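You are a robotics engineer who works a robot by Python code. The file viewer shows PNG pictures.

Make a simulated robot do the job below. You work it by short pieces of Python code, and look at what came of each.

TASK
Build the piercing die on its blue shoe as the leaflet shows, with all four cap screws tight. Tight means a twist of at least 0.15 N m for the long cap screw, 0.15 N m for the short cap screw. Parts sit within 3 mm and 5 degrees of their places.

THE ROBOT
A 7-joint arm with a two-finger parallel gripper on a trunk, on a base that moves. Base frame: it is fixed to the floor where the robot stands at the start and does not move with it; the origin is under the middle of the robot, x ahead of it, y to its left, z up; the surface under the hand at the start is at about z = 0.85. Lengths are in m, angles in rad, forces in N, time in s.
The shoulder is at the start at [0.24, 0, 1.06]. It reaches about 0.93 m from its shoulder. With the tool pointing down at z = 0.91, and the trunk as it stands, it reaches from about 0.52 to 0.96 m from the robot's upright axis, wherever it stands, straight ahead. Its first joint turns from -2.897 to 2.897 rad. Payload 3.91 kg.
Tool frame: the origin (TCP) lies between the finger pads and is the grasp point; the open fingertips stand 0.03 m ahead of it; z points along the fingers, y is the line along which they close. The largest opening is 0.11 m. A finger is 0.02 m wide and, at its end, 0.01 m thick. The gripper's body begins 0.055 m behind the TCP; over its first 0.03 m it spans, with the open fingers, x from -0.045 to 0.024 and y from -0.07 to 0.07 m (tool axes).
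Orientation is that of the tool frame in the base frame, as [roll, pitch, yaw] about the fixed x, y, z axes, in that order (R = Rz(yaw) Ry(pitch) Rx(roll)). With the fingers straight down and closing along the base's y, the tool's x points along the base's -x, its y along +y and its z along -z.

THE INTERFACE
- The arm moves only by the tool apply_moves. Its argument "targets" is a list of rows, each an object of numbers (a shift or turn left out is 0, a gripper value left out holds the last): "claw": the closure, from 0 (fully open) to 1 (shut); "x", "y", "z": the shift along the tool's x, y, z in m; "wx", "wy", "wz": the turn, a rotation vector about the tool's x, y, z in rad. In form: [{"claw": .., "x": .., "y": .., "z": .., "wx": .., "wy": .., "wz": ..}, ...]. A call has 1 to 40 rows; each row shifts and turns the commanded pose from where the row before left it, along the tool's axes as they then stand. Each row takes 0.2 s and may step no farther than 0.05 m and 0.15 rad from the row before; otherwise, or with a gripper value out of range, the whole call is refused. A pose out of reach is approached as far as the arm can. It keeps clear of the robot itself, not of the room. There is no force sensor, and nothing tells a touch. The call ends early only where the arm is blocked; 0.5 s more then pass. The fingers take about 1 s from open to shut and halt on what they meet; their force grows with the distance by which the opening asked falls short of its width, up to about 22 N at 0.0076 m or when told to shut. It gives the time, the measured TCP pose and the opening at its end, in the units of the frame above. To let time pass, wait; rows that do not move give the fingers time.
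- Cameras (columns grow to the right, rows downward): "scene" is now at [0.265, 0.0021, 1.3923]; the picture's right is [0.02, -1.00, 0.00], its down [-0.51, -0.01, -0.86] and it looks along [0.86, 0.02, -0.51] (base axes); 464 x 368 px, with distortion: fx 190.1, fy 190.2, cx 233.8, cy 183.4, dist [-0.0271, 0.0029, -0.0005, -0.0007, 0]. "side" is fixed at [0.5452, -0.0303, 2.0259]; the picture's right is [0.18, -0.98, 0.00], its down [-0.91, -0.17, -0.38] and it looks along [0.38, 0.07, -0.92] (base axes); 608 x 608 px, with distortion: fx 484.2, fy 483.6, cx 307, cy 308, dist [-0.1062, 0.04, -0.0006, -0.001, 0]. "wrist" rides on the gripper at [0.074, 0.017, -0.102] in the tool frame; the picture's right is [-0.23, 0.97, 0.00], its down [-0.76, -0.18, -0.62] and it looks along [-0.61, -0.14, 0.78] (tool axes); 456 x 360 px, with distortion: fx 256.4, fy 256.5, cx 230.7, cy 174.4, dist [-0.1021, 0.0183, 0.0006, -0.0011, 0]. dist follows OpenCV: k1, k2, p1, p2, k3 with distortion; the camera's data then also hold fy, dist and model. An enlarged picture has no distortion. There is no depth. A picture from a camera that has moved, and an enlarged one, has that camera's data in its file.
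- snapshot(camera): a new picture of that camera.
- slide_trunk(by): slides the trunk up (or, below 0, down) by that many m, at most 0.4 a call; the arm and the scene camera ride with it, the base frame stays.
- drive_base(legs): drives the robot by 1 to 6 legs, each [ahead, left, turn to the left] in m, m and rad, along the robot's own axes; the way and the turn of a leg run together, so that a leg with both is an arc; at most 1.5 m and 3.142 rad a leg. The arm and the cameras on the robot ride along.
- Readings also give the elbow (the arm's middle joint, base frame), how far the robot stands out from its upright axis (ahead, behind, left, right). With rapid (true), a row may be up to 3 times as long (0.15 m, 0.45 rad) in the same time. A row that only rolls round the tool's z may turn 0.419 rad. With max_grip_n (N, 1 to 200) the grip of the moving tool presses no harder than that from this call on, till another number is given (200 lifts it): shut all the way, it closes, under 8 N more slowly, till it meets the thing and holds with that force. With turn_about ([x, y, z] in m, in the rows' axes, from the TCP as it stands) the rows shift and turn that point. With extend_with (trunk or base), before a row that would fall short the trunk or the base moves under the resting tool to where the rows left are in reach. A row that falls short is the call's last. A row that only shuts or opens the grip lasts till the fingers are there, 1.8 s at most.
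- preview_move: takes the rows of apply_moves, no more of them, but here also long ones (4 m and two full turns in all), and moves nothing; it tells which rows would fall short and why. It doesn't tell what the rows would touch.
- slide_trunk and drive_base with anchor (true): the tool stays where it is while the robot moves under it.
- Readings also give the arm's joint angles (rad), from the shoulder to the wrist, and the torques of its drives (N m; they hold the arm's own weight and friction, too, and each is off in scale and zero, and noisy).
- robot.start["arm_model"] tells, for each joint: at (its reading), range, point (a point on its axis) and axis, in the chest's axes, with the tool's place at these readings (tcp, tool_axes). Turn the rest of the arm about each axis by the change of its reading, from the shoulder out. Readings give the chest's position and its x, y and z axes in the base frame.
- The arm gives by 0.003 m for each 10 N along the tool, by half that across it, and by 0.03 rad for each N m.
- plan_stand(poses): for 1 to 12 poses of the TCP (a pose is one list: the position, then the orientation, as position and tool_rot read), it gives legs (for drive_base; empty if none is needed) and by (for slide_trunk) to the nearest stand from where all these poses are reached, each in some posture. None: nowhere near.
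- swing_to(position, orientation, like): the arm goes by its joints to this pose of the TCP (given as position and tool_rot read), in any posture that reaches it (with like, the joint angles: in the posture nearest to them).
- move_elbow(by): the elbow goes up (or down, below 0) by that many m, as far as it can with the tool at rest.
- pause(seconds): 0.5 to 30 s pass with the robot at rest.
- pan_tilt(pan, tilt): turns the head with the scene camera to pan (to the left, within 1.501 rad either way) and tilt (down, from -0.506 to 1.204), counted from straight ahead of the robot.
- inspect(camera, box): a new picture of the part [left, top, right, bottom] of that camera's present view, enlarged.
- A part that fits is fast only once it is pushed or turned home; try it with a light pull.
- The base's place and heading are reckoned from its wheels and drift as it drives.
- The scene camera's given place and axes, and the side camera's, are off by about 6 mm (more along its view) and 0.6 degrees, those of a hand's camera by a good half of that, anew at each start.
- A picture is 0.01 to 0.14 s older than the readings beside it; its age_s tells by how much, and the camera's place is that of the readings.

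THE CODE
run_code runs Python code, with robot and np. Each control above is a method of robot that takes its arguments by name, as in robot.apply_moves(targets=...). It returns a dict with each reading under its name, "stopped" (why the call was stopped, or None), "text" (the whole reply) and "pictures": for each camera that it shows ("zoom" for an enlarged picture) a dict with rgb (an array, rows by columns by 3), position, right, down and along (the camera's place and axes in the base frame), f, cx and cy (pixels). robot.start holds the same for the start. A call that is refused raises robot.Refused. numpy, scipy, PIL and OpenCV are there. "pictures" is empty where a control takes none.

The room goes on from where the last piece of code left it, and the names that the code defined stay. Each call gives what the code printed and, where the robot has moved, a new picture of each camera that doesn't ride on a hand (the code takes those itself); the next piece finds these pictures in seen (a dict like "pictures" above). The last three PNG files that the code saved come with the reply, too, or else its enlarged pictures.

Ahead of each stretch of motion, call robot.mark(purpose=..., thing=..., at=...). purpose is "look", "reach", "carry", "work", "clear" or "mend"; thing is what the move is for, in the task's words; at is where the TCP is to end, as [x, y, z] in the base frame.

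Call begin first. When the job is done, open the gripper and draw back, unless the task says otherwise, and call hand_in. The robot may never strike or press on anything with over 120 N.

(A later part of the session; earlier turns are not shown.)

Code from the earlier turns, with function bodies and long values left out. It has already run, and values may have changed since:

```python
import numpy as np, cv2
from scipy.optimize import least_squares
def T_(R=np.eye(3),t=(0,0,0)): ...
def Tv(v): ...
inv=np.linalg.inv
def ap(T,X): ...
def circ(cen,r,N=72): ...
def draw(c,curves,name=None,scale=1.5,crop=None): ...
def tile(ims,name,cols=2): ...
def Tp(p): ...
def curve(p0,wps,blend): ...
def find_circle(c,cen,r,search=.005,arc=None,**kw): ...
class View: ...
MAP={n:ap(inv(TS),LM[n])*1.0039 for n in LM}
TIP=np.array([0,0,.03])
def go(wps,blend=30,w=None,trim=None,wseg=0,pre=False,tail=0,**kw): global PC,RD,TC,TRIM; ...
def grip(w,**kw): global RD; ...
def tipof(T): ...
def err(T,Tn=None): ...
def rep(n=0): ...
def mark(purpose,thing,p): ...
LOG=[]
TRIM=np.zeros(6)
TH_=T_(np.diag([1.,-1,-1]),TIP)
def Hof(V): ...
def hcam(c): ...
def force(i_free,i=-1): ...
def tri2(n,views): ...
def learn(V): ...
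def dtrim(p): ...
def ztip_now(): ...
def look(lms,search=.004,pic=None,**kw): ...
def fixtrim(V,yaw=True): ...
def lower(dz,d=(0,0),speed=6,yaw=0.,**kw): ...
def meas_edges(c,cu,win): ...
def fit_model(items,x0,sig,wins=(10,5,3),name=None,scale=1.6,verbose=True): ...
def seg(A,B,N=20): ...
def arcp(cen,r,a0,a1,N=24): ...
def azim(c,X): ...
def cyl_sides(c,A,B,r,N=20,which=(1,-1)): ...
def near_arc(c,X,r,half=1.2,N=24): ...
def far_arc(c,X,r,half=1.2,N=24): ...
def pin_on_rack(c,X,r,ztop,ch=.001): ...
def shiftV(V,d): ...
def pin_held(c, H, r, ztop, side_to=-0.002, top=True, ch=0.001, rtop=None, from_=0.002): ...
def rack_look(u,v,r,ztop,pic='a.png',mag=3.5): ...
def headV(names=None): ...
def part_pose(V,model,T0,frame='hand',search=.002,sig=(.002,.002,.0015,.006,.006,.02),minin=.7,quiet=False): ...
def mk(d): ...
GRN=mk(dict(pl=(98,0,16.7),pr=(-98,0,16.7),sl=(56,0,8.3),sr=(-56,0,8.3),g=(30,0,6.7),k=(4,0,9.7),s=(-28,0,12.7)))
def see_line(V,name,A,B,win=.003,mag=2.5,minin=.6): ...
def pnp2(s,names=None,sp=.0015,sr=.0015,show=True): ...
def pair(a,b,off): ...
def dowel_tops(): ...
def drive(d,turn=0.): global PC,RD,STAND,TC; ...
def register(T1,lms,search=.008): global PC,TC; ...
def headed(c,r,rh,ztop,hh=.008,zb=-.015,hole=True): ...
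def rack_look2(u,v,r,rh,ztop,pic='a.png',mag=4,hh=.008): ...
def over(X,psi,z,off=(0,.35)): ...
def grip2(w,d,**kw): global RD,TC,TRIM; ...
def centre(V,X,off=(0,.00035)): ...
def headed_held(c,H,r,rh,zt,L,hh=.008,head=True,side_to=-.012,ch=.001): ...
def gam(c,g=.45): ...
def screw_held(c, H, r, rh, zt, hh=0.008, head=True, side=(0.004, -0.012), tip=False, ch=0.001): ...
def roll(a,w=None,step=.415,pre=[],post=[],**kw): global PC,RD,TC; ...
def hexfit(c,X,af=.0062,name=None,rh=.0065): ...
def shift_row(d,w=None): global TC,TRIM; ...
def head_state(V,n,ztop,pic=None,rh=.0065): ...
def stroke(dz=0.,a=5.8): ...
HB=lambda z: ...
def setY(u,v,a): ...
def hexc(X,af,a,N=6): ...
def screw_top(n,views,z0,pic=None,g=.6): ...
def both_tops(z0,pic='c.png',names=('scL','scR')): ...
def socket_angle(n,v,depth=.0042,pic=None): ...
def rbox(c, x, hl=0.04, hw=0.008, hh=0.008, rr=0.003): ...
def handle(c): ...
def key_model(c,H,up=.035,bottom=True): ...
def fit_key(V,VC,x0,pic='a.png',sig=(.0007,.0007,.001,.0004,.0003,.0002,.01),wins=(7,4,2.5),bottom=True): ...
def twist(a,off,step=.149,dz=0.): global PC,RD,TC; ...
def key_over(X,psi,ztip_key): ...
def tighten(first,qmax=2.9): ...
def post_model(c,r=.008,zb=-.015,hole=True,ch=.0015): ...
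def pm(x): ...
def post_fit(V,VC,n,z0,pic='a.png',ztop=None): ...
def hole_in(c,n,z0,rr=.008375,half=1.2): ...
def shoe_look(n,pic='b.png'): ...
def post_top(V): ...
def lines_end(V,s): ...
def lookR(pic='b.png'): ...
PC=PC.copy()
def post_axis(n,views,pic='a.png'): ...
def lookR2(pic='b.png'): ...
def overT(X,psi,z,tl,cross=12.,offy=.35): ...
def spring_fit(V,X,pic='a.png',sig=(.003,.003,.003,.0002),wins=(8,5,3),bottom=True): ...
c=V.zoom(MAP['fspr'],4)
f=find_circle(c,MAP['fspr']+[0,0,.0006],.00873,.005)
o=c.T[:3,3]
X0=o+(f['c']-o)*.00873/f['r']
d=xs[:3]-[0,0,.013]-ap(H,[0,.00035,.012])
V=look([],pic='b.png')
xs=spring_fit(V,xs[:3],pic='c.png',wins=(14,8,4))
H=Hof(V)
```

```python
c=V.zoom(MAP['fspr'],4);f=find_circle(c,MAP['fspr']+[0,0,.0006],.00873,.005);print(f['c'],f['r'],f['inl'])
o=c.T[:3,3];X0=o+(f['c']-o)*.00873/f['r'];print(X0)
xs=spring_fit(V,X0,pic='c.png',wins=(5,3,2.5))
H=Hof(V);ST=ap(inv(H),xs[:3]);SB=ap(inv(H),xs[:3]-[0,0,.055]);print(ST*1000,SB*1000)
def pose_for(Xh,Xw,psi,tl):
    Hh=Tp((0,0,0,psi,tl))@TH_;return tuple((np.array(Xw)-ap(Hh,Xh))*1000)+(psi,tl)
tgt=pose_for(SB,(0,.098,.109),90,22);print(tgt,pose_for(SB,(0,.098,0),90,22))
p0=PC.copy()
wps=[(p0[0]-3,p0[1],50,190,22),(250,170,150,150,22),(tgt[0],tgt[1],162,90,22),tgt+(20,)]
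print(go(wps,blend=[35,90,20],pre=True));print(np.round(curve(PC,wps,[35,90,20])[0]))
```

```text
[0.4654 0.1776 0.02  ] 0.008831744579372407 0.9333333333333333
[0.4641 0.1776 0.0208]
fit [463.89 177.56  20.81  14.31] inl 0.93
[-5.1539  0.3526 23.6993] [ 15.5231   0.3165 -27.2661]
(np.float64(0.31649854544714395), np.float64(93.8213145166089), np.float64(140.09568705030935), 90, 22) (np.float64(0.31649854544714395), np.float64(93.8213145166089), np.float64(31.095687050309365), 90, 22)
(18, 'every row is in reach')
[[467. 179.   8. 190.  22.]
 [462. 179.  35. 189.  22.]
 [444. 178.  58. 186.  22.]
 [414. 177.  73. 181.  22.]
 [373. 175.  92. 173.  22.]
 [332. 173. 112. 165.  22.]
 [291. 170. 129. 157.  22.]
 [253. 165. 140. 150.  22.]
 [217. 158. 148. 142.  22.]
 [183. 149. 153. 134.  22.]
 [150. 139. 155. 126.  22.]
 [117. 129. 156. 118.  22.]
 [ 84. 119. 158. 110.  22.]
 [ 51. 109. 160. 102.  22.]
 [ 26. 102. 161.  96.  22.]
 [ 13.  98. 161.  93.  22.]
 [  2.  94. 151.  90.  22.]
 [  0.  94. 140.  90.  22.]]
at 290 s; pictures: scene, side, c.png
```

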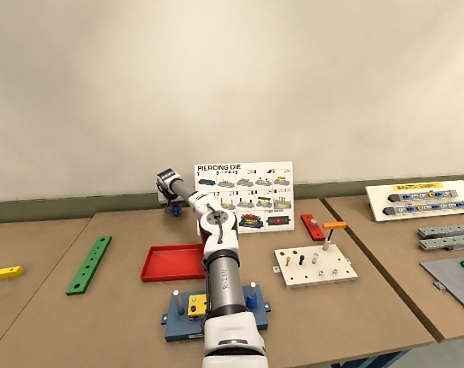

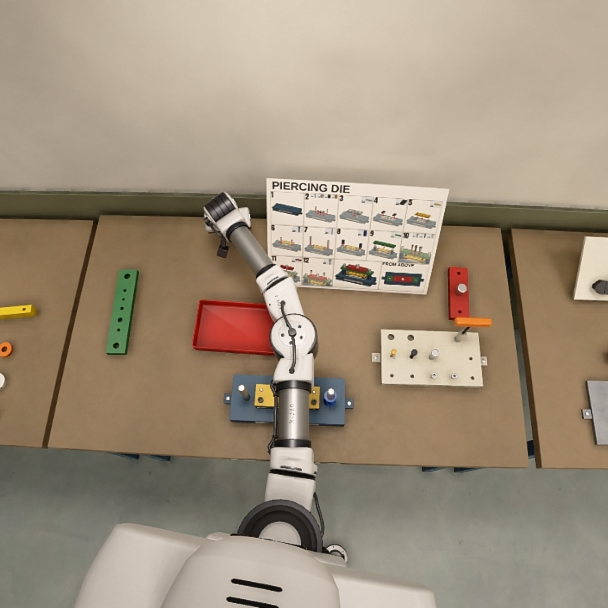

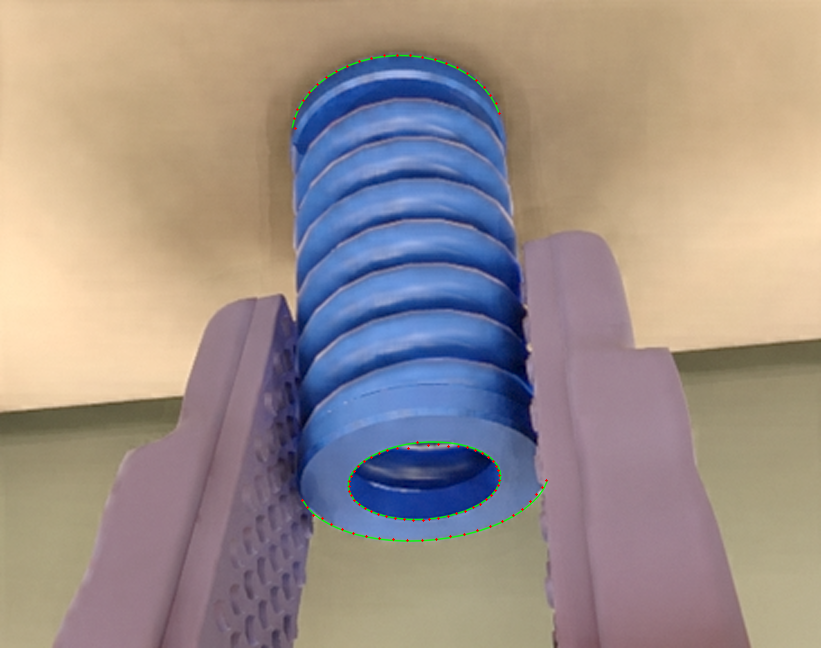

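```python
mark('carry','spring',pose_for(SB,(0,.098,0),90,22))
go(wps,blend=[35,90,20])
V=look(['Yg','Yb','Ys'],pic='b.png',minin=.8)
VC=headV(['Yg','Yb','Ys'])
c=V.zoom([0,.098,.09],2.2);cc=VC.zoom([0,.098,.09],4.5)
tile([draw(k,[circ([0,.098,.099],.0065),circ(ap(Hof(V),SB),.0145)],scale=1.6) for k in (c,cc)],'a.png')
```

```text
[18 rows t=294.4] PC [  0.32  93.82 140.1   90.    22.  ] read-cmd [ 1.7 -0.4 -3.5 -4.  -3.3  1.4] w 29.2 q [ 0.48  2.01 -1.41  2.26 -1.11  1.8   0.07] tq [0.14, 9.37, 6.55, -2.69, 0.12, 0.51, 0.05] elb [  -9. -179.  398.] trunk 0.043 
Yg FAIL (np.float64(0.32), np.float64(6.6)) | Yb FAIL (np.float64(0.29), np.float64(9.5)) | Ys FAIL (np.float64(0.22), np.float64(12.6)) | 
tip [  -1.89   94.45  139.05   89.8     0.57 -377.44]
pnp 3 0 shift [ 0.06  0.02 -0.08] rot [ 0. -0. -0.] res 0.05
at 294 s; pictures: scene, side, b.png, a.png
```

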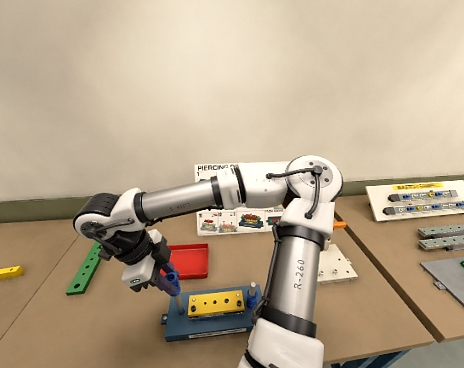

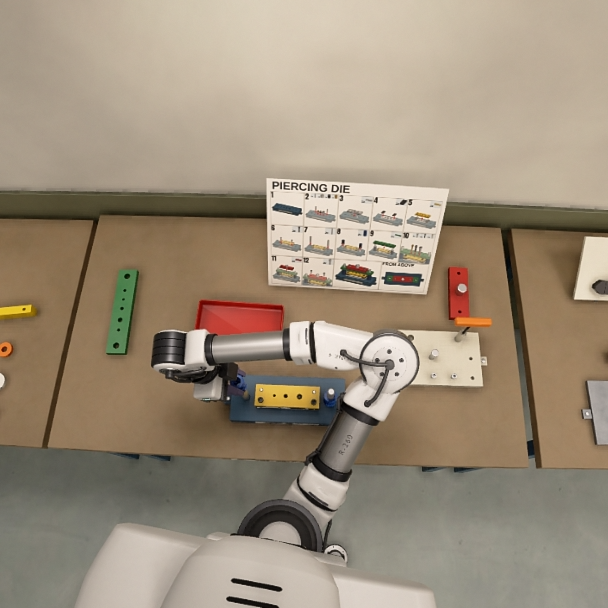

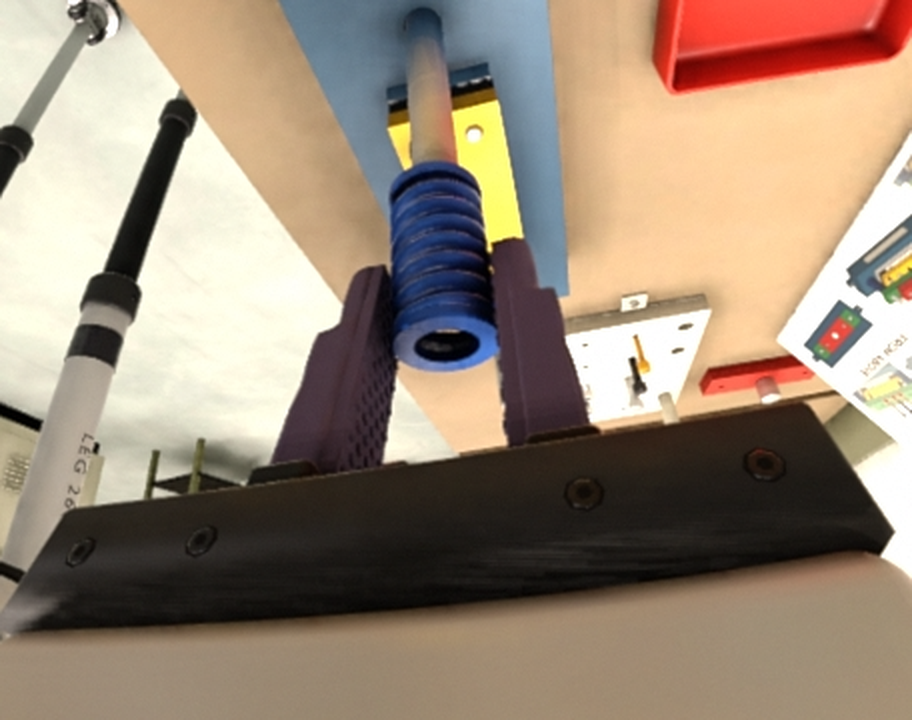

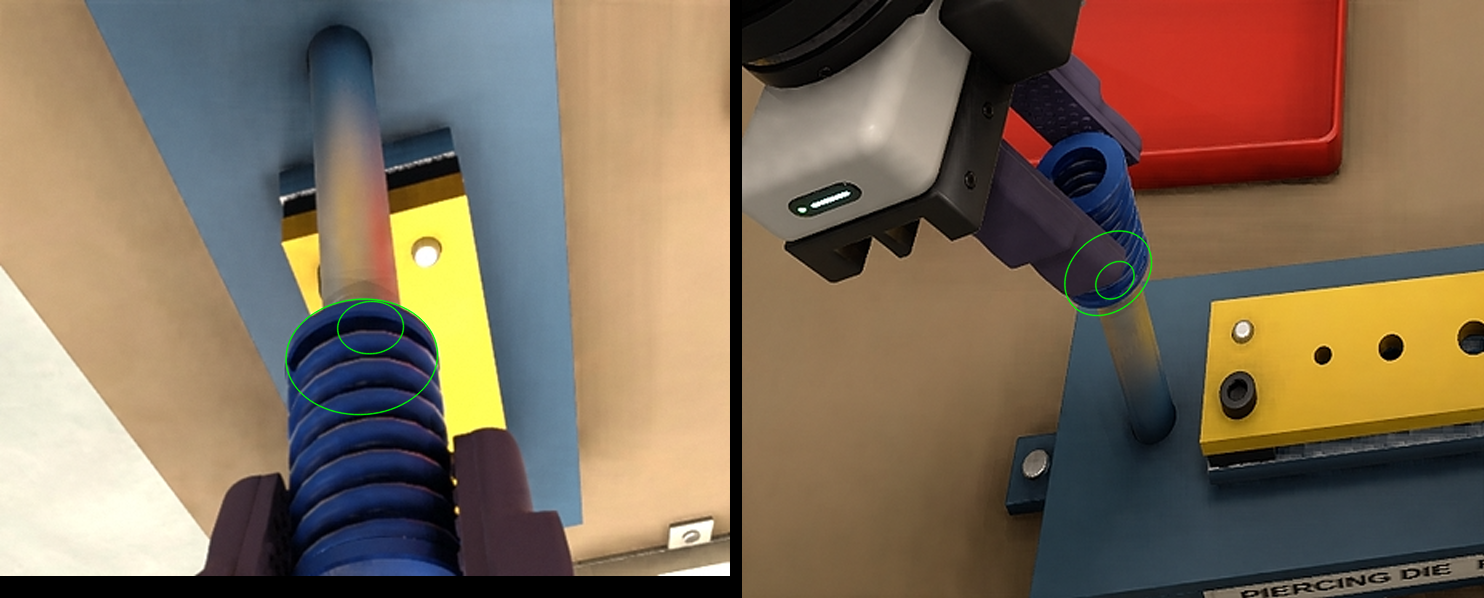

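```python
see_line(V,'rear',[.0548,.09,0],[.0548,-.03,0],mag=2.6);see_line(V,'front',[-.0548,.09,0],[-.0548,.0,0],mag=3)
e1=hole_in(gam(V.zoom(MAP['pL'],5),.7),'pL',0,half=1.3);print(e1*1000)
c=V.zoom(MAP['pL'],5);V.obs['pL']=(c.nrm(MAP['pL']+[*e1,0]),.0006);V.pnp();print(err(V.tool())*1000)
PTOP,x=post_axis('pL',[(V,3.5,.008,.08),(VC,6,.008,.07)])
Bw=ap(Hof(V),SB);Tw=ap(Hof(V),ST);print('post top',PTOP*1000,'spring bottom',Bw*1000,'top',Tw*1000)
cw=gam(V.zoom((Bw+Tw)/2,2.6),.7);ch=gam(VC.zoom((Bw+Tw)/2,6),.6)
def fw(x): return [arcp(x[3:6],.00873,0,6.2,48),far_arc(cw,x[3:6],.01432,1.2),near_arc(cw,x[:3]+[0,0,.0005],.0145,1.3)]
def fh(x): return [arcp(x[3:6],.00873,0,6.2,48),far_arc(ch,x[3:6],.01432,1.),near_arc(ch,x[:3]+[0,0,.0005],.0145,.9)]
x=fit_model([(cw,fw),(ch,fh)],[*Bw,*Tw],[.001]*6,wins=(5,3,2.5),name='c.png',scale=1.5)
```

```text
rear [-1.82 -0.  ] [-1.7 -0. ] 1.0 | front [-1.38  0.  ] [-1.39 -0.  ] 1.0 | fit [-1.01 97.25] inl 0.75
[-1.0124 -0.7533]
pnp 1 2 shift [1.29 1.01 0.76] rot [0.4 0.8 0.2] res 1.52
[-0.7812  1.6505 -0.3283 -2.8318 -2.7232 -2.9285]
fit [-0.09  0.03 -0.22 -0.06] inl 0.95
post top [-0.2152 97.9401 99.    ] spring bottom [ -0.6844  99.5632 108.6593] top [ -0.8702  99.6399 163.6589]
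fit [ -0.64  99.77 108.69  -0.77  99.76 163.62] inl 0.91
at 294 s; pictures: a.png, c.png
```

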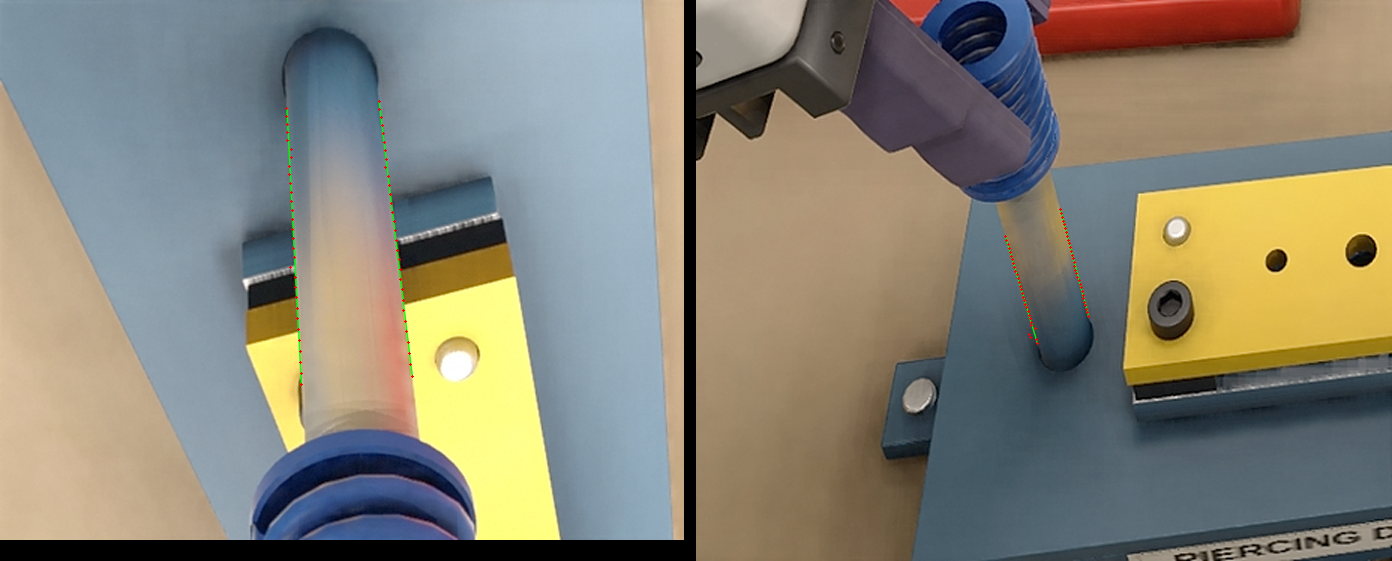

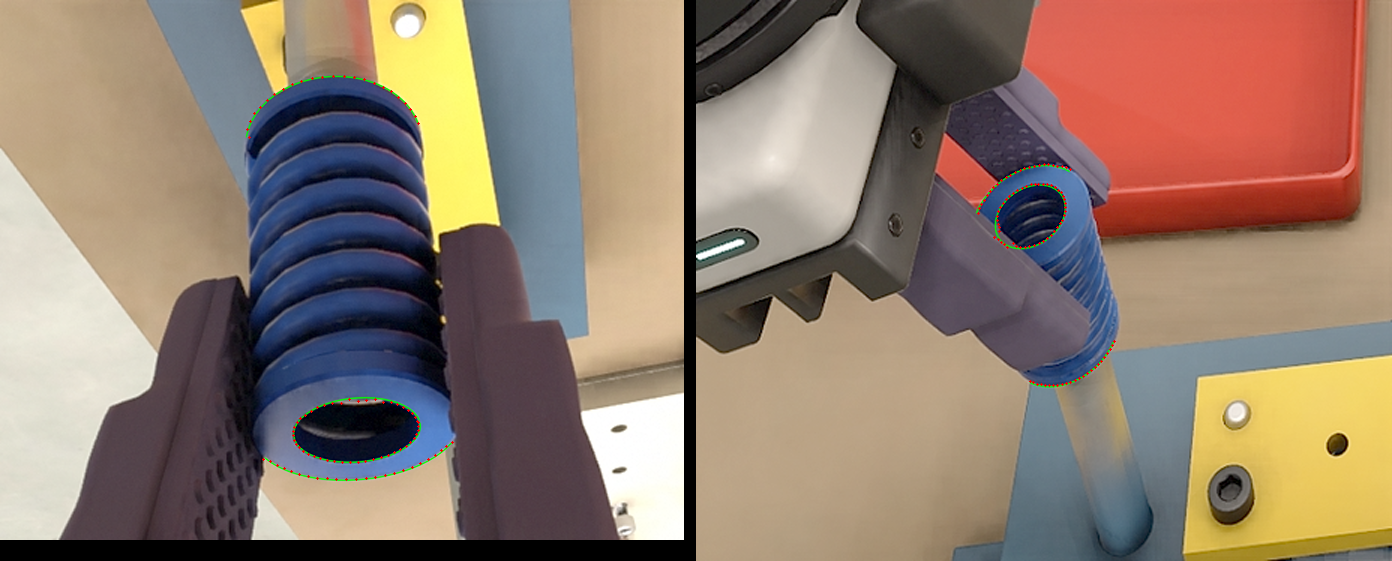

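```python
i0=len(LOG)-1
lower(23,d=(.0005,-.0017),speed=6);F=force(i0);print(F,ztip_now())
if F[2]<4:
    p=PC.copy()
    go([(p[0],p[1],43,90,22,16),(p[0],p[1],30.5,90,22,6)],blend=3);print(force(i0),ztip_now())
V=look([],pic='b.png');VC=headV(['Yg','Yb','Ys']);cc=VC.zoom([0,.098,.04],4.5)
draw(cc,[near_arc(cc,[0,.098,0],.0145)],'a.png',2);
```

```text
[4 rows t=295.7] PC [  0.32  93.82 117.1   90.    22.  ] read-cmd [ 1.7 -0.2 -3.5 -3.  -2.4  2. ] w 29.2 q [ 0.47  1.98 -1.46  2.28 -1.16  1.77  0.08] tq [0.18, 9.38, 6.02, -2.2, -0.05, 0.53, 0.07] elb [  -5. -178.  389.] trunk 0.043 
[ 0.08  0.77  2.11  0.03  0.14 -0.05] 0.11663642151912486
[7 rows t=297.4] PC [ 0.32 93.82 30.5  90.   22.  ] read-cmd [ 2.2  0.1 -2.6 -4.  -2.4  2. ] w 29.2 q [ 0.41  1.87 -1.68  2.31 -1.36  1.67  0.15] tq [-0.37, 9.86, 4.81, -0.8, 0.14, 0.08, 0.11] elb [  18. -168.  342.] trunk 0.043 
[ 3.05  0.93  5.83 -0.01  0.49 -0.18] 0.030947757729255954

tip [  -0.06   91.62   31.76   89.85   -2.56 -376.19]
pnp 3 0 shift [ 0.04  0.02 -0.08] rot [ 0. -0. -0.] res 0.08
at 297 s; pictures: scene, side, b.png, a.png
```

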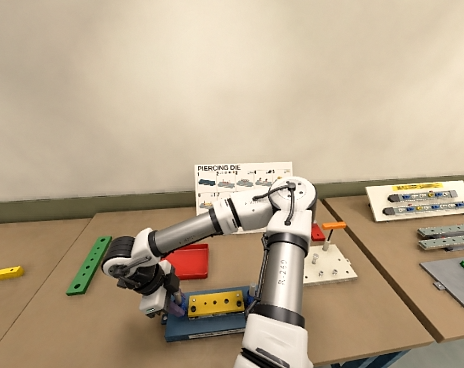

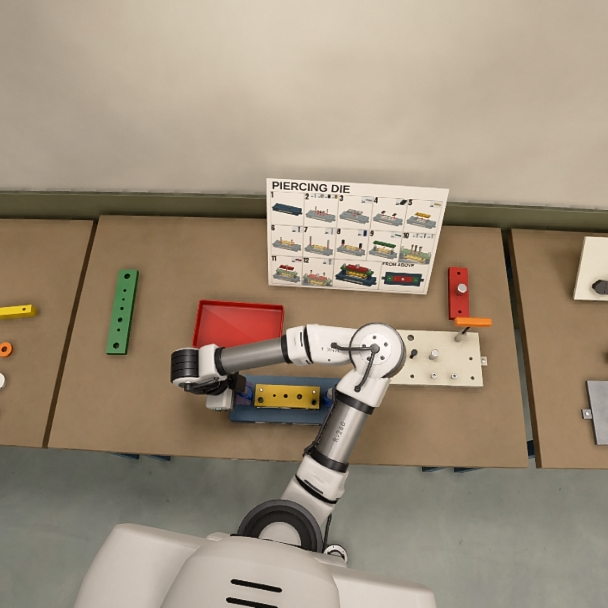

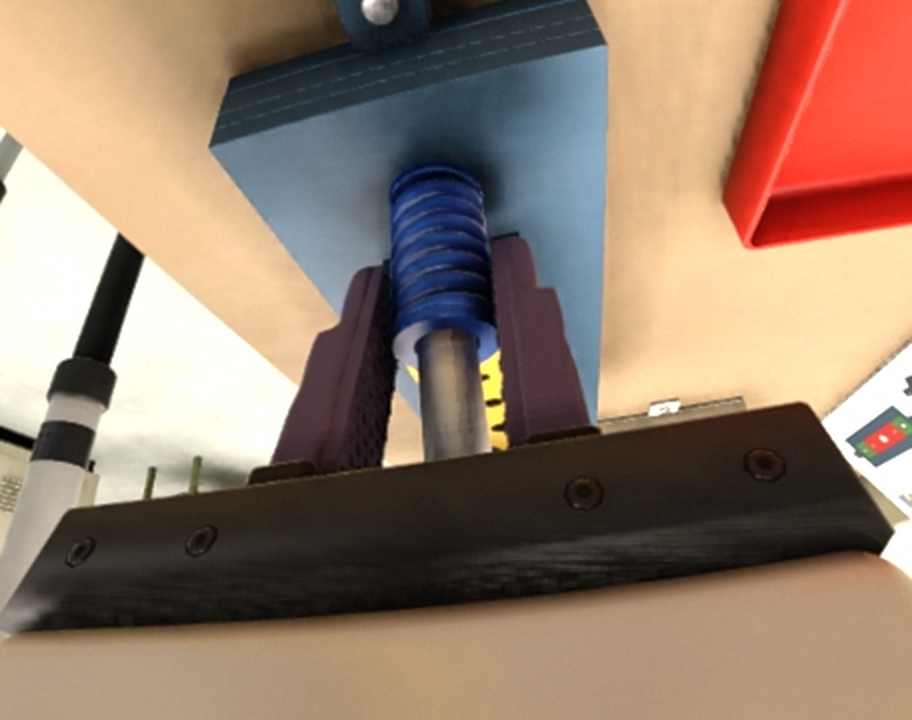

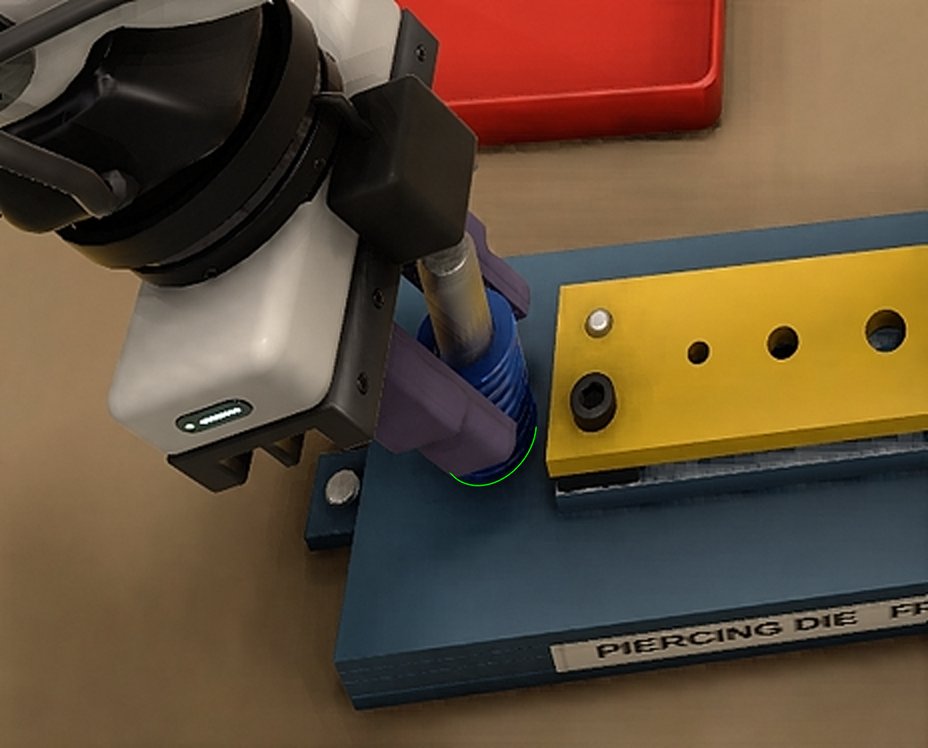

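```python
gc=(MAP['gF']+MAP['gN'])/2*1000;gd=MAP['gF']-MAP['gN'];gpsi=np.degrees(np.arctan2(gd[1],gd[0]));print(gc,gpsi)
tgt=over(gc,gpsi,0)
wps=[(0,128,112,90,22,35),(150,345,85,35,8),(tgt[0],tgt[1],45,gpsi,0),tgt+(22,)]
print(go(wps,blend=[30,80,40],pre=True));print(np.round(curve(PC,wps,[30,80,40])[0]))
mark('clear','spring',(0,128,112,90,22))
grip(72)
mark('reach','green plate',over(gc,gpsi,-33))
go(wps,blend=[30,80,40])
GL=['gF','gN','gsF','gsN','gg','gb','gs']
V=look(GL,search=.005,pic='b.png')
```

```text
[218.1948 449.337  -18.9435] 2.0520092476238685
(17, 'every row is in reach')
[[  0.  99.  42.  90.  22.]
 [  0. 111.  71.  90.  22.]
 [  1. 123.  97.  90.  22.]
 [ 11. 143. 109.  86.  21.]
 [ 24. 163. 108.  81.  20.]
 [ 45. 193. 104.  74.  18.]
 [ 67. 224. 100.  66.  16.]
 [ 88. 256.  96.  58.  14.]
 [110. 287.  92.  50.  12.]
 [131. 318.  88.  42.  10.]
 [151. 347.  81.  34.   8.]
 [169. 374.  73.  26.   6.]
 [186. 399.  64.  18.   4.]
 [200. 421.  55.  11.   2.]
 [212. 440.  39.   5.   1.]
 [218. 449.  13.   2.   0.]
 [218. 449.   0.   2.   0.]]
[1 rows t=298.4] PC [ 0.32 93.82 30.5  90.   22.  ] read-cmd [ 3.   0.4 -4.3 -3.  -0.5  1.3] w 72.0 q [ 0.41  1.87 -1.69  2.31 -1.37  1.67  0.15] tq [-0.03, 10.61, 6.32, -1.11, 0.16, 0.5, 0.1] elb [  20. -170.  343.] trunk 0.043 
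[17 rows t=302.3] PC [218.21 448.99   0.     2.05   0.  ] read-cmd [ 1.7 -0.5 -3.9 -2.4 -5.1  1. ] w 72.0 q [-0.5   1.69 -1.87  0.81 -1.28  1.44  1.09] tq [0.54, 18.37, 5.16, -1.93, -0.07, -0.08, 0.02] elb [ 31. 140. 273.] trunk 0.043 
gN FAIL (np.float64(0.48), np.float64(16.6)) | gsF: d=[-0.62  1.6 ] D=8.28 in=1.00 | gsN: d=[-0.14  1.65] D=8.22 in=1.00 | gg: d=[-0.53  1.63] D=6.69 in=1.00 | gb: d=[-0.46  1.64] D=9.66 in=1.00 | gs: d=[-0.27  1.63] D=12.60 in=1.00 | 
pnp 5 0 shift [ 0.8  -1.66  0.54] rot [-0.5  0.5 -0. ] res 0.36
tip [218.86 446.64   0.04   2.08   4.2   -0.27]
at 302 s; pictures: scene, side, b.png
```

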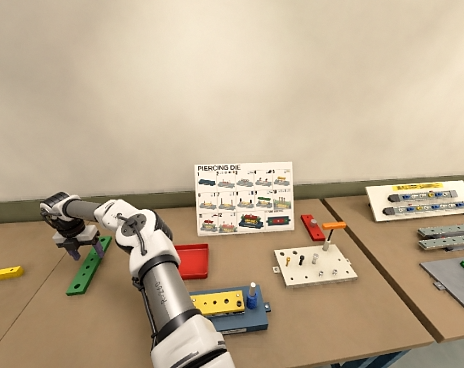

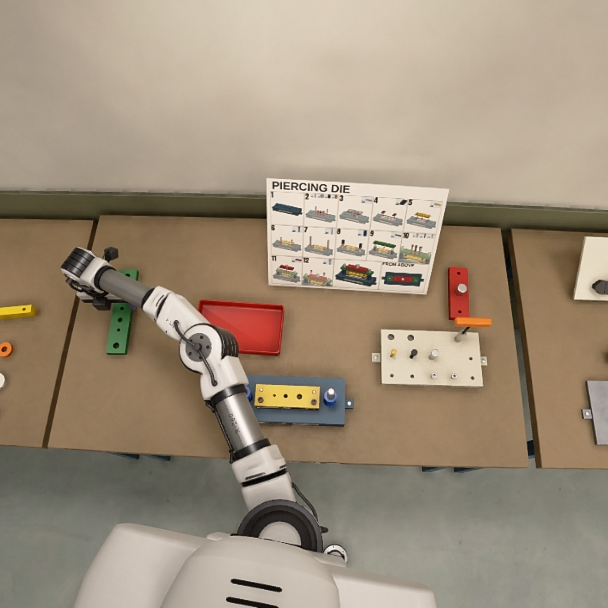

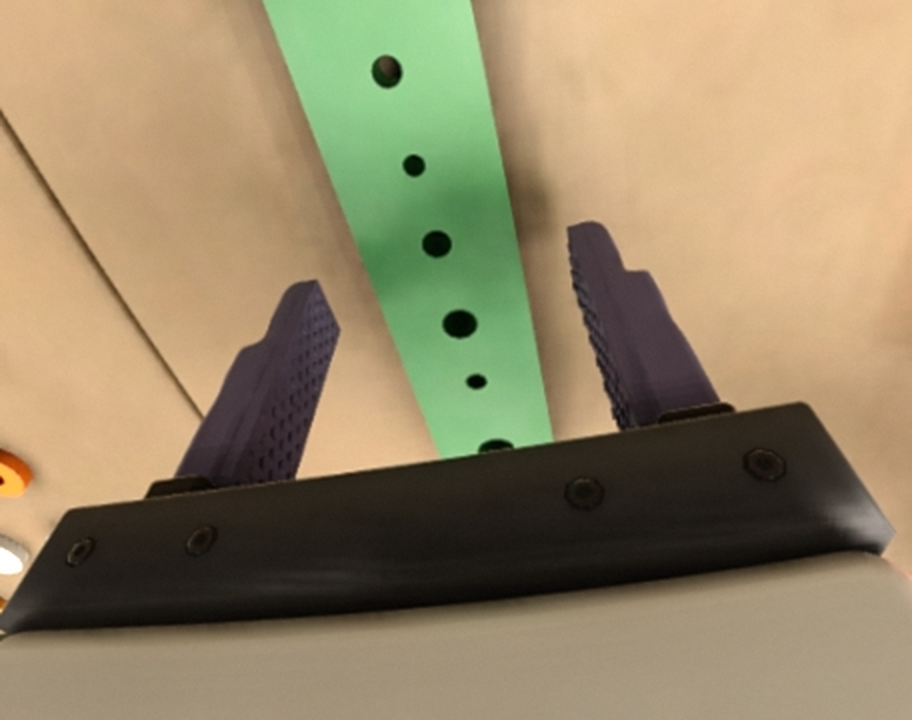

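```python
learn(V)
go([over(gc,gpsi,-32.7)+(12,)],trim=fixtrim(V),early=True)
V=look(['gsF','gsN','gg','gb','gs'],search=.004)
d=centre(V,gc/1000);print(d*1000);d[2]=-.033-ap(V.tool(),TIP)[2]
assert np.linalg.norm(d)<.004
grip2(0,d)
V=look([],pic='b.png')
GRN2={k:v for k,v in GRN.items() if k not in('pl','pr')}
TG=part_pose(V,GRN2,T_(np.eye(3),[0,.00035,.014]))
```

```text
[4 rows t=303.5] PC [218.21 448.99 -32.7    2.05   0.  ] read-cmd [ 1.7 -0.  -3.7 -1.4 -5.1  3.5] w 72.0 q [-0.51  1.64 -1.89  0.79 -1.3   1.4   1.09] tq [0.49, 17.98, 4.85, -1.65, -0.06, -0.06, 0.13] elb [ 30. 145. 256.] trunk 0.043 
gsF: d=[-1.05  1.06] D=8.29 in=1.00 | gsN: d=[-0.62  1.18] D=8.22 in=0.93 | gg: d=[-0.94  1.08] D=6.70 in=1.00 | gb: d=[-0.87  1.11] D=9.67 in=1.00 | gs: d=[-0.72  1.12] D=12.62 in=1.00 | 
pnp 5 0 shift [ 1.14 -1.11  0.44] rot [-0.   0.6 -0.6] res 0.21
tip [218.11 449.25 -32.96   2.12   4.24  -0.11]
[ 0.1024 -0.266   0.    ]
[2 rows t=304.8] PC [218.21 448.99 -32.7    2.05   0.  ] read-cmd [ 2.6 -0.1 -2.5 -1.4 -5.1  3.5] w 49.9 q [-0.51  1.64 -1.89  0.79 -1.3   1.4   1.08] tq [0.07, 18.18, 5.24, -1.38, 0.15, -0.21, 0.17] elb [ 30. 145. 256.] trunk 0.043 

tip [218.67 450.49 -32.42   1.99   4.88   1.39]
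part ['sl', 'sr', 'g', 'k', 's'] pose [-0.9   0.34 14.07  0.    3.66 -0.64] res 0.19
at 305 s; pictures: scene, side, b.png
```

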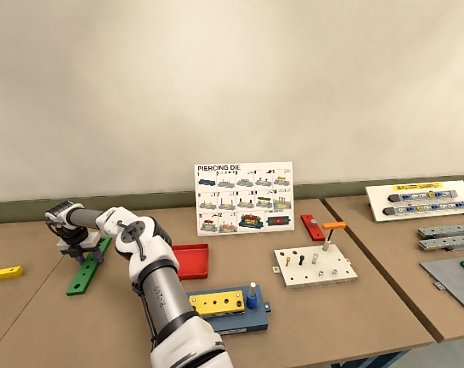

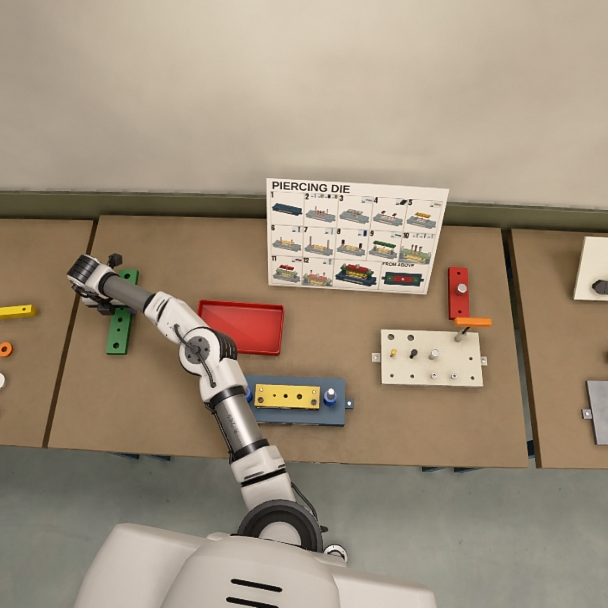

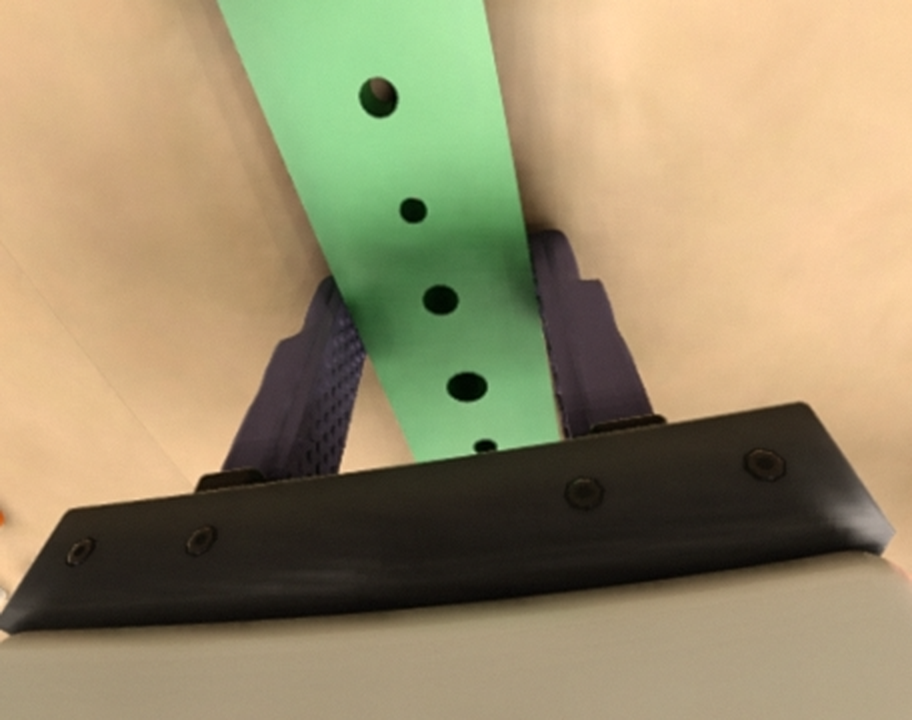

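```python
mark('carry','green plate',(0.3,0.9,57,90,0))
i0=len(LOG)-2
p0=PC.copy()
go([(p0[0],p0[1],0,gpsi,0,20)]);print(force(i0),ztip_now())
V=look([],pic='b.png')
TG=part_pose(V,GRN2,TG)
```

```text
[3 rows t=306.0] PC [218.21 448.99   0.     2.05   0.  ] read-cmd [ 2.   0.9 -5.8 -1.5 -3.1  3.5] w 49.9 q [-0.5   1.68 -1.87  0.8  -1.29  1.44  1.09] tq [0.12, 24.58, 8.42, -2.85, 0.0, -0.02, 0.07] elb [ 32. 139. 276.] trunk 0.043 
[  0.21  -0.23 -11.24   0.    -0.06  -0.05] -0.0027821349649128357

tip [218.08 451.16  -3.68   2.12   2.41  -0.88]
part ['sl', 'sr', 'g', 'k', 's'] pose [-0.89  0.33 14.12  0.    2.58 -0.53] res 0.23
at 306 s; pictures: scene, side, b.png
```

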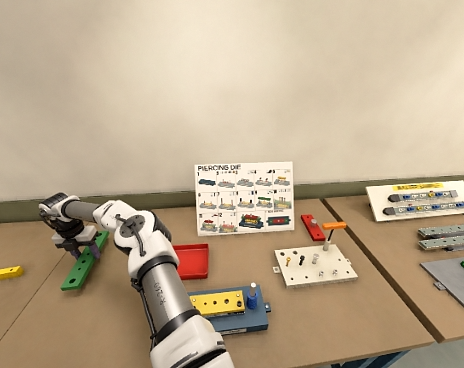

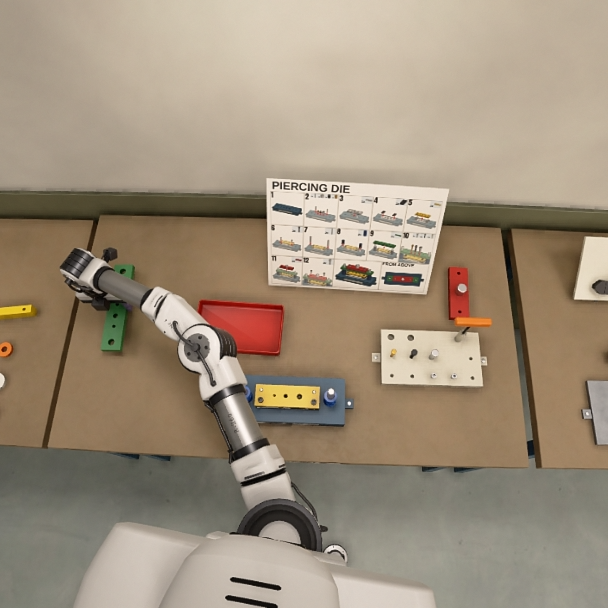

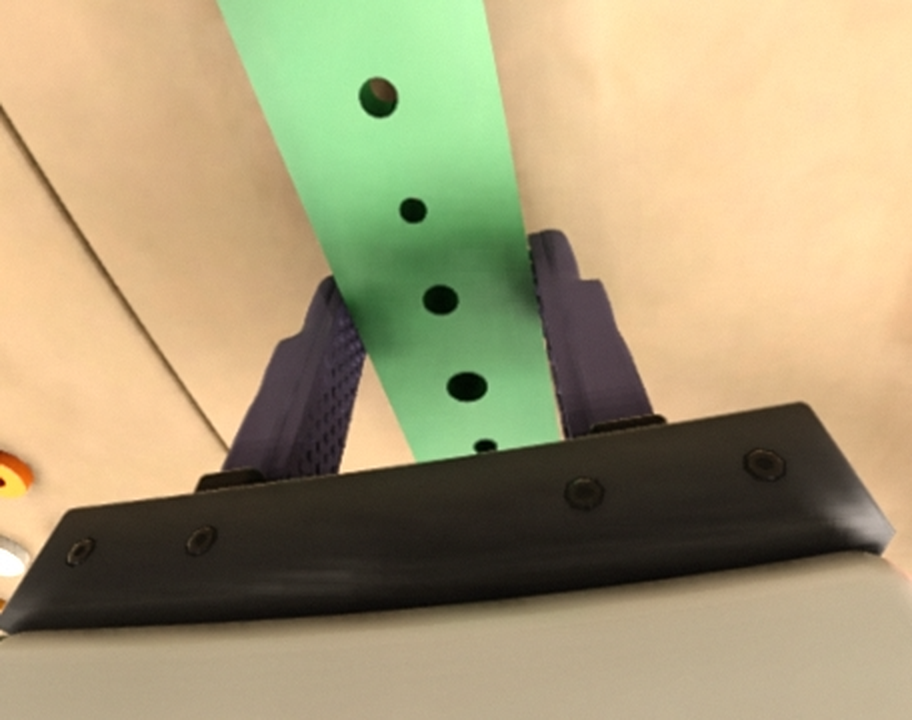

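```python
tgt=over((0,0),90,114,off=TG[:2,3]*1000)
wps=[(205,425,90,8,0,34),(120,250,140,45,0,36),(tgt[0],tgt[1],140,90,0,36),tgt+(14,)]
print(go(wps,blend=[45,90,24],pre=True))
go(wps,blend=[45,90,24],trim=TRIM+[0,-.001,0,0,0,0])
V=look([],pic='b.png')
TG=part_pose(V,GRN2,TG)
VC=View('scene');VS2=View('side')
tile([draw(VC.zoom([0,0,.08],2.6),[],scale=1.6),draw(VS2.zoom([0,0,.08],3.5),[],scale=1.0)],'a.png')
```

```text
(19, 'every row is in reach')
[19 rows t=310.3] PC [  0.33   0.89 114.    90.     0.  ] read-cmd [ 3.4  0.5 -1.2 -2.   1.6 -0.5] w 49.9 q [ 1.04  1.7  -1.24  2.44 -1.23  1.68 -0.28] tq [-0.52, 10.56, 9.49, -3.09, 0.12, 0.06, 0.13] elb [-131. -333.  297.] trunk 0.043 

tip [  0.55   0.21 115.41  89.78  -2.35  -2.05]
part ['sl', 'sr', 'g', 'k', 's'] pose [-0.9   0.34 14.11  0.    2.86 -0.88] res 0.2
at 310 s; pictures: scene, side, b.png, a.png
```

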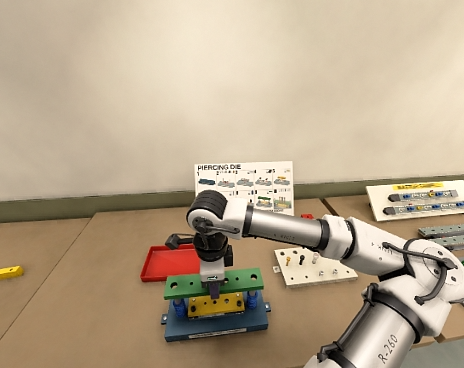

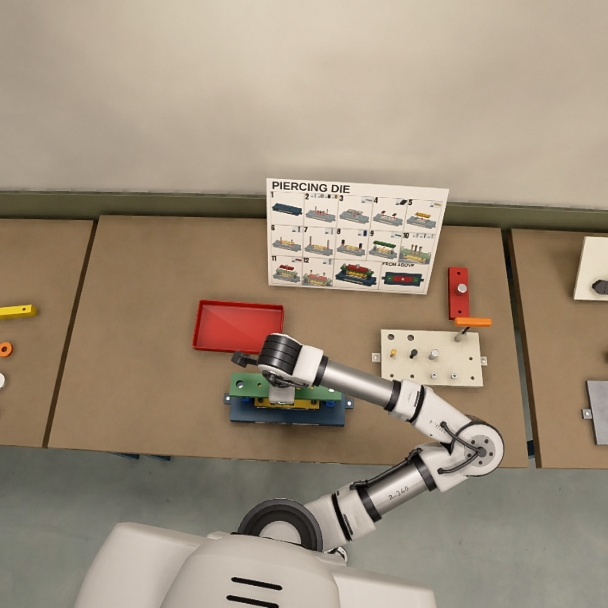

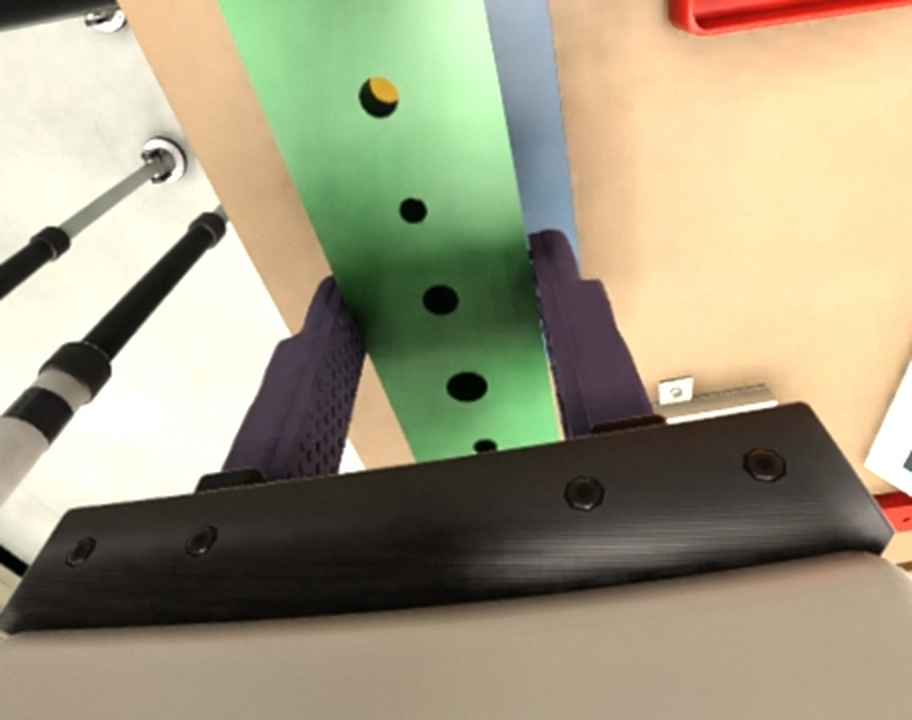

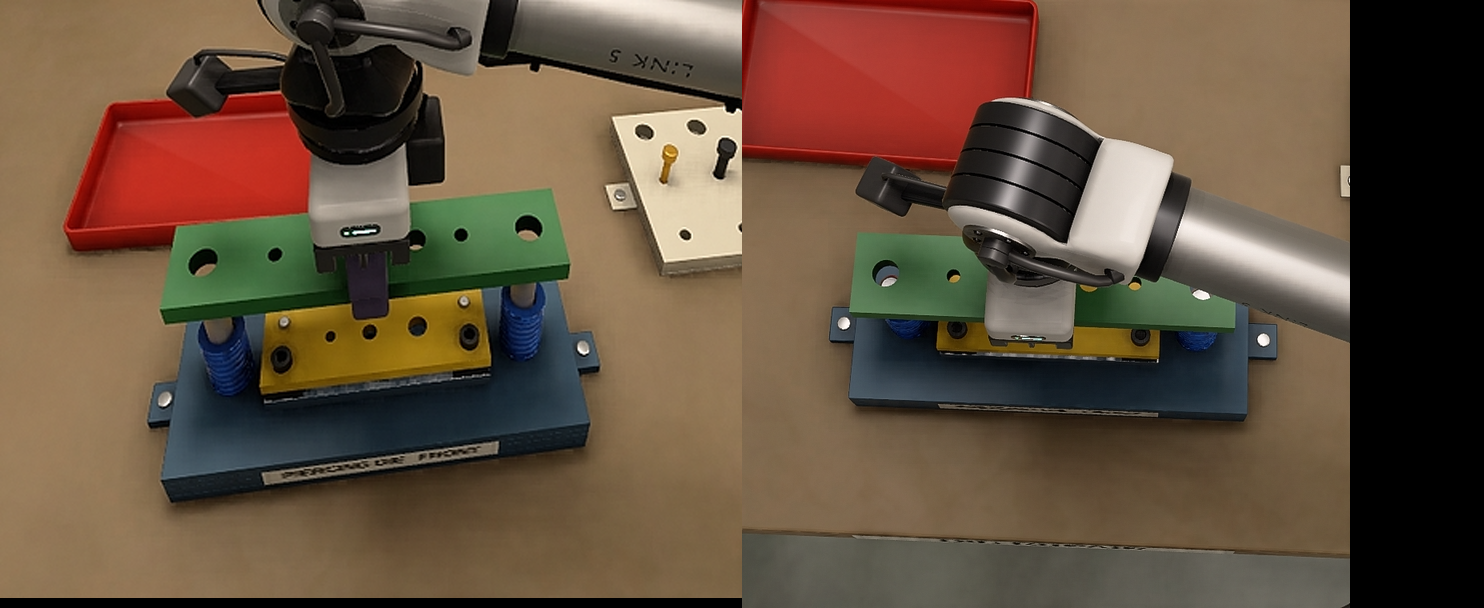

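```python
def multi_pose(views,model,T0,search=.003,sig=(.003,.003,.003,.004,.004,.02),minin=.75,quiet=False):
    obs=[]
    for v in views:
        for n,(x,y,z,r) in model.items():
            X=ap(T0,[x,y,z]);c=v.best(X,r+search)
            if c is None: continue
            f=find_circle(c,X,r,search)
            if f and f['inl']>=minin and abs(f['r']-r)<.0004: obs.append((v,np.array([x,y,z]),c.nrm(f['c']),max(.3/c.fx,.00004/np.linalg.norm(X-v.T[:3,3]))/f['inl']**2,v.kind[:2]+':'+n))
    def f(x):
        r=[x/np.array(sig)]
        for v,X,n,s,_ in obs: Y=ap(inv(v.T)@T0@Tv(x),X);r.append((Y[:2]/Y[2]-n)/s)
        return np.concatenate(r)
    o=least_squares(f,np.zeros(6),x_scale=.001,loss='soft_l1',f_scale=2);T=T0@Tv(o.x)
    if not quiet: print([o_[4] for o_ in obs],'res',round(float(np.sqrt(np.mean(o.fun[6:]**2))),2),'origin',np.round(T[:3,3]*1000,2),'x axis',np.round(T[:3,0]*1000,1),'y axis',np.round(T[:3,1]*1000,1))
    return T
VC.see(['Yg','Yb','Ys','k3','k4'],.002,minin=.85);VC.pnp()
VS2.see(['k3','k4','k2','k1','redN','redF'],.002,minin=.85)
see_line(V,'rear',[.0548,.06,0],[.0548,-.03,0],mag=2.6);V.pnp();print(tipof(V.tool()))
TW=Hof(V)@TG;print('by wrist',TW[:3,3]*1000,TW[:3,0]*1000)
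TM=multi_pose([VC,VS2],{k:GRN[k] for k in('pl','pr','sl','sr')},TW)
print('holes',ap(TM,[.098,0,-.016])*1000,ap(TM,[-.098,0,-.016])*1000)
```

```text
Yg: d=[-0.08  0.23] D=6.45 in=1.00 | Yb: d=[-0.08  0.3 ] D=9.40 in=1.00 | Ys: d=[-0.07  0.26] D=12.45 in=1.00 | k3: d=[-0.03  0.4 ] D=8.84 in=1.00 | k4: d=[-0.35  0.26] D=9.11 in=1.00 | 
pnp 5 0 shift [ 0.06 -0.22 -0.05] rot [ 0.1 -0.2 -0.5] res 0.28
k3: d=[-0.01 -0.  ] D=9.19 in=1.00 | k4: d=[-0.02 -0.01] D=9.17 in=1.00 | k2: d=[ 0.04 -0.03] D=9.21 in=1.00 | k1: d=[ 0.04 -0.  ] D=9.17 in=1.00 | redN: d=[0.05 0.02] D=8.77 in=1.00 | redF: d=[ 0.1  -0.01] D=8.73 in=1.00 | 
rear [-1.73 -0.  ] [-1.17 -0.  ] 0.97 | pnp 0 1 shift [ 1.48 -0.03  0.17] rot [ 0.3 -0.7  1.5] res 1.39
[  1.9551   0.2347 115.5549  89.6806  -1.9355  -1.8755]
by wrist [  1.6357  -0.6332 129.6718] [  6.4466 999.968   -4.7448]
['sc:pl', 'sc:pr', 'sc:sl', 'sc:sr', 'si:pl', 'si:sl', 'si:sr'] res 0.18 origin [  1.95   0.1  128.48] x axis [   3.4 1000.    -5.7] y axis [-1000.      3.4     1.9]
holes [  2.2493  98.0032 111.9187] [  1.5844 -97.9925 113.0418]
at 310 s; pictures: 1158_zoom.png, 1159_zoom.png, 1160_zoom.png
```

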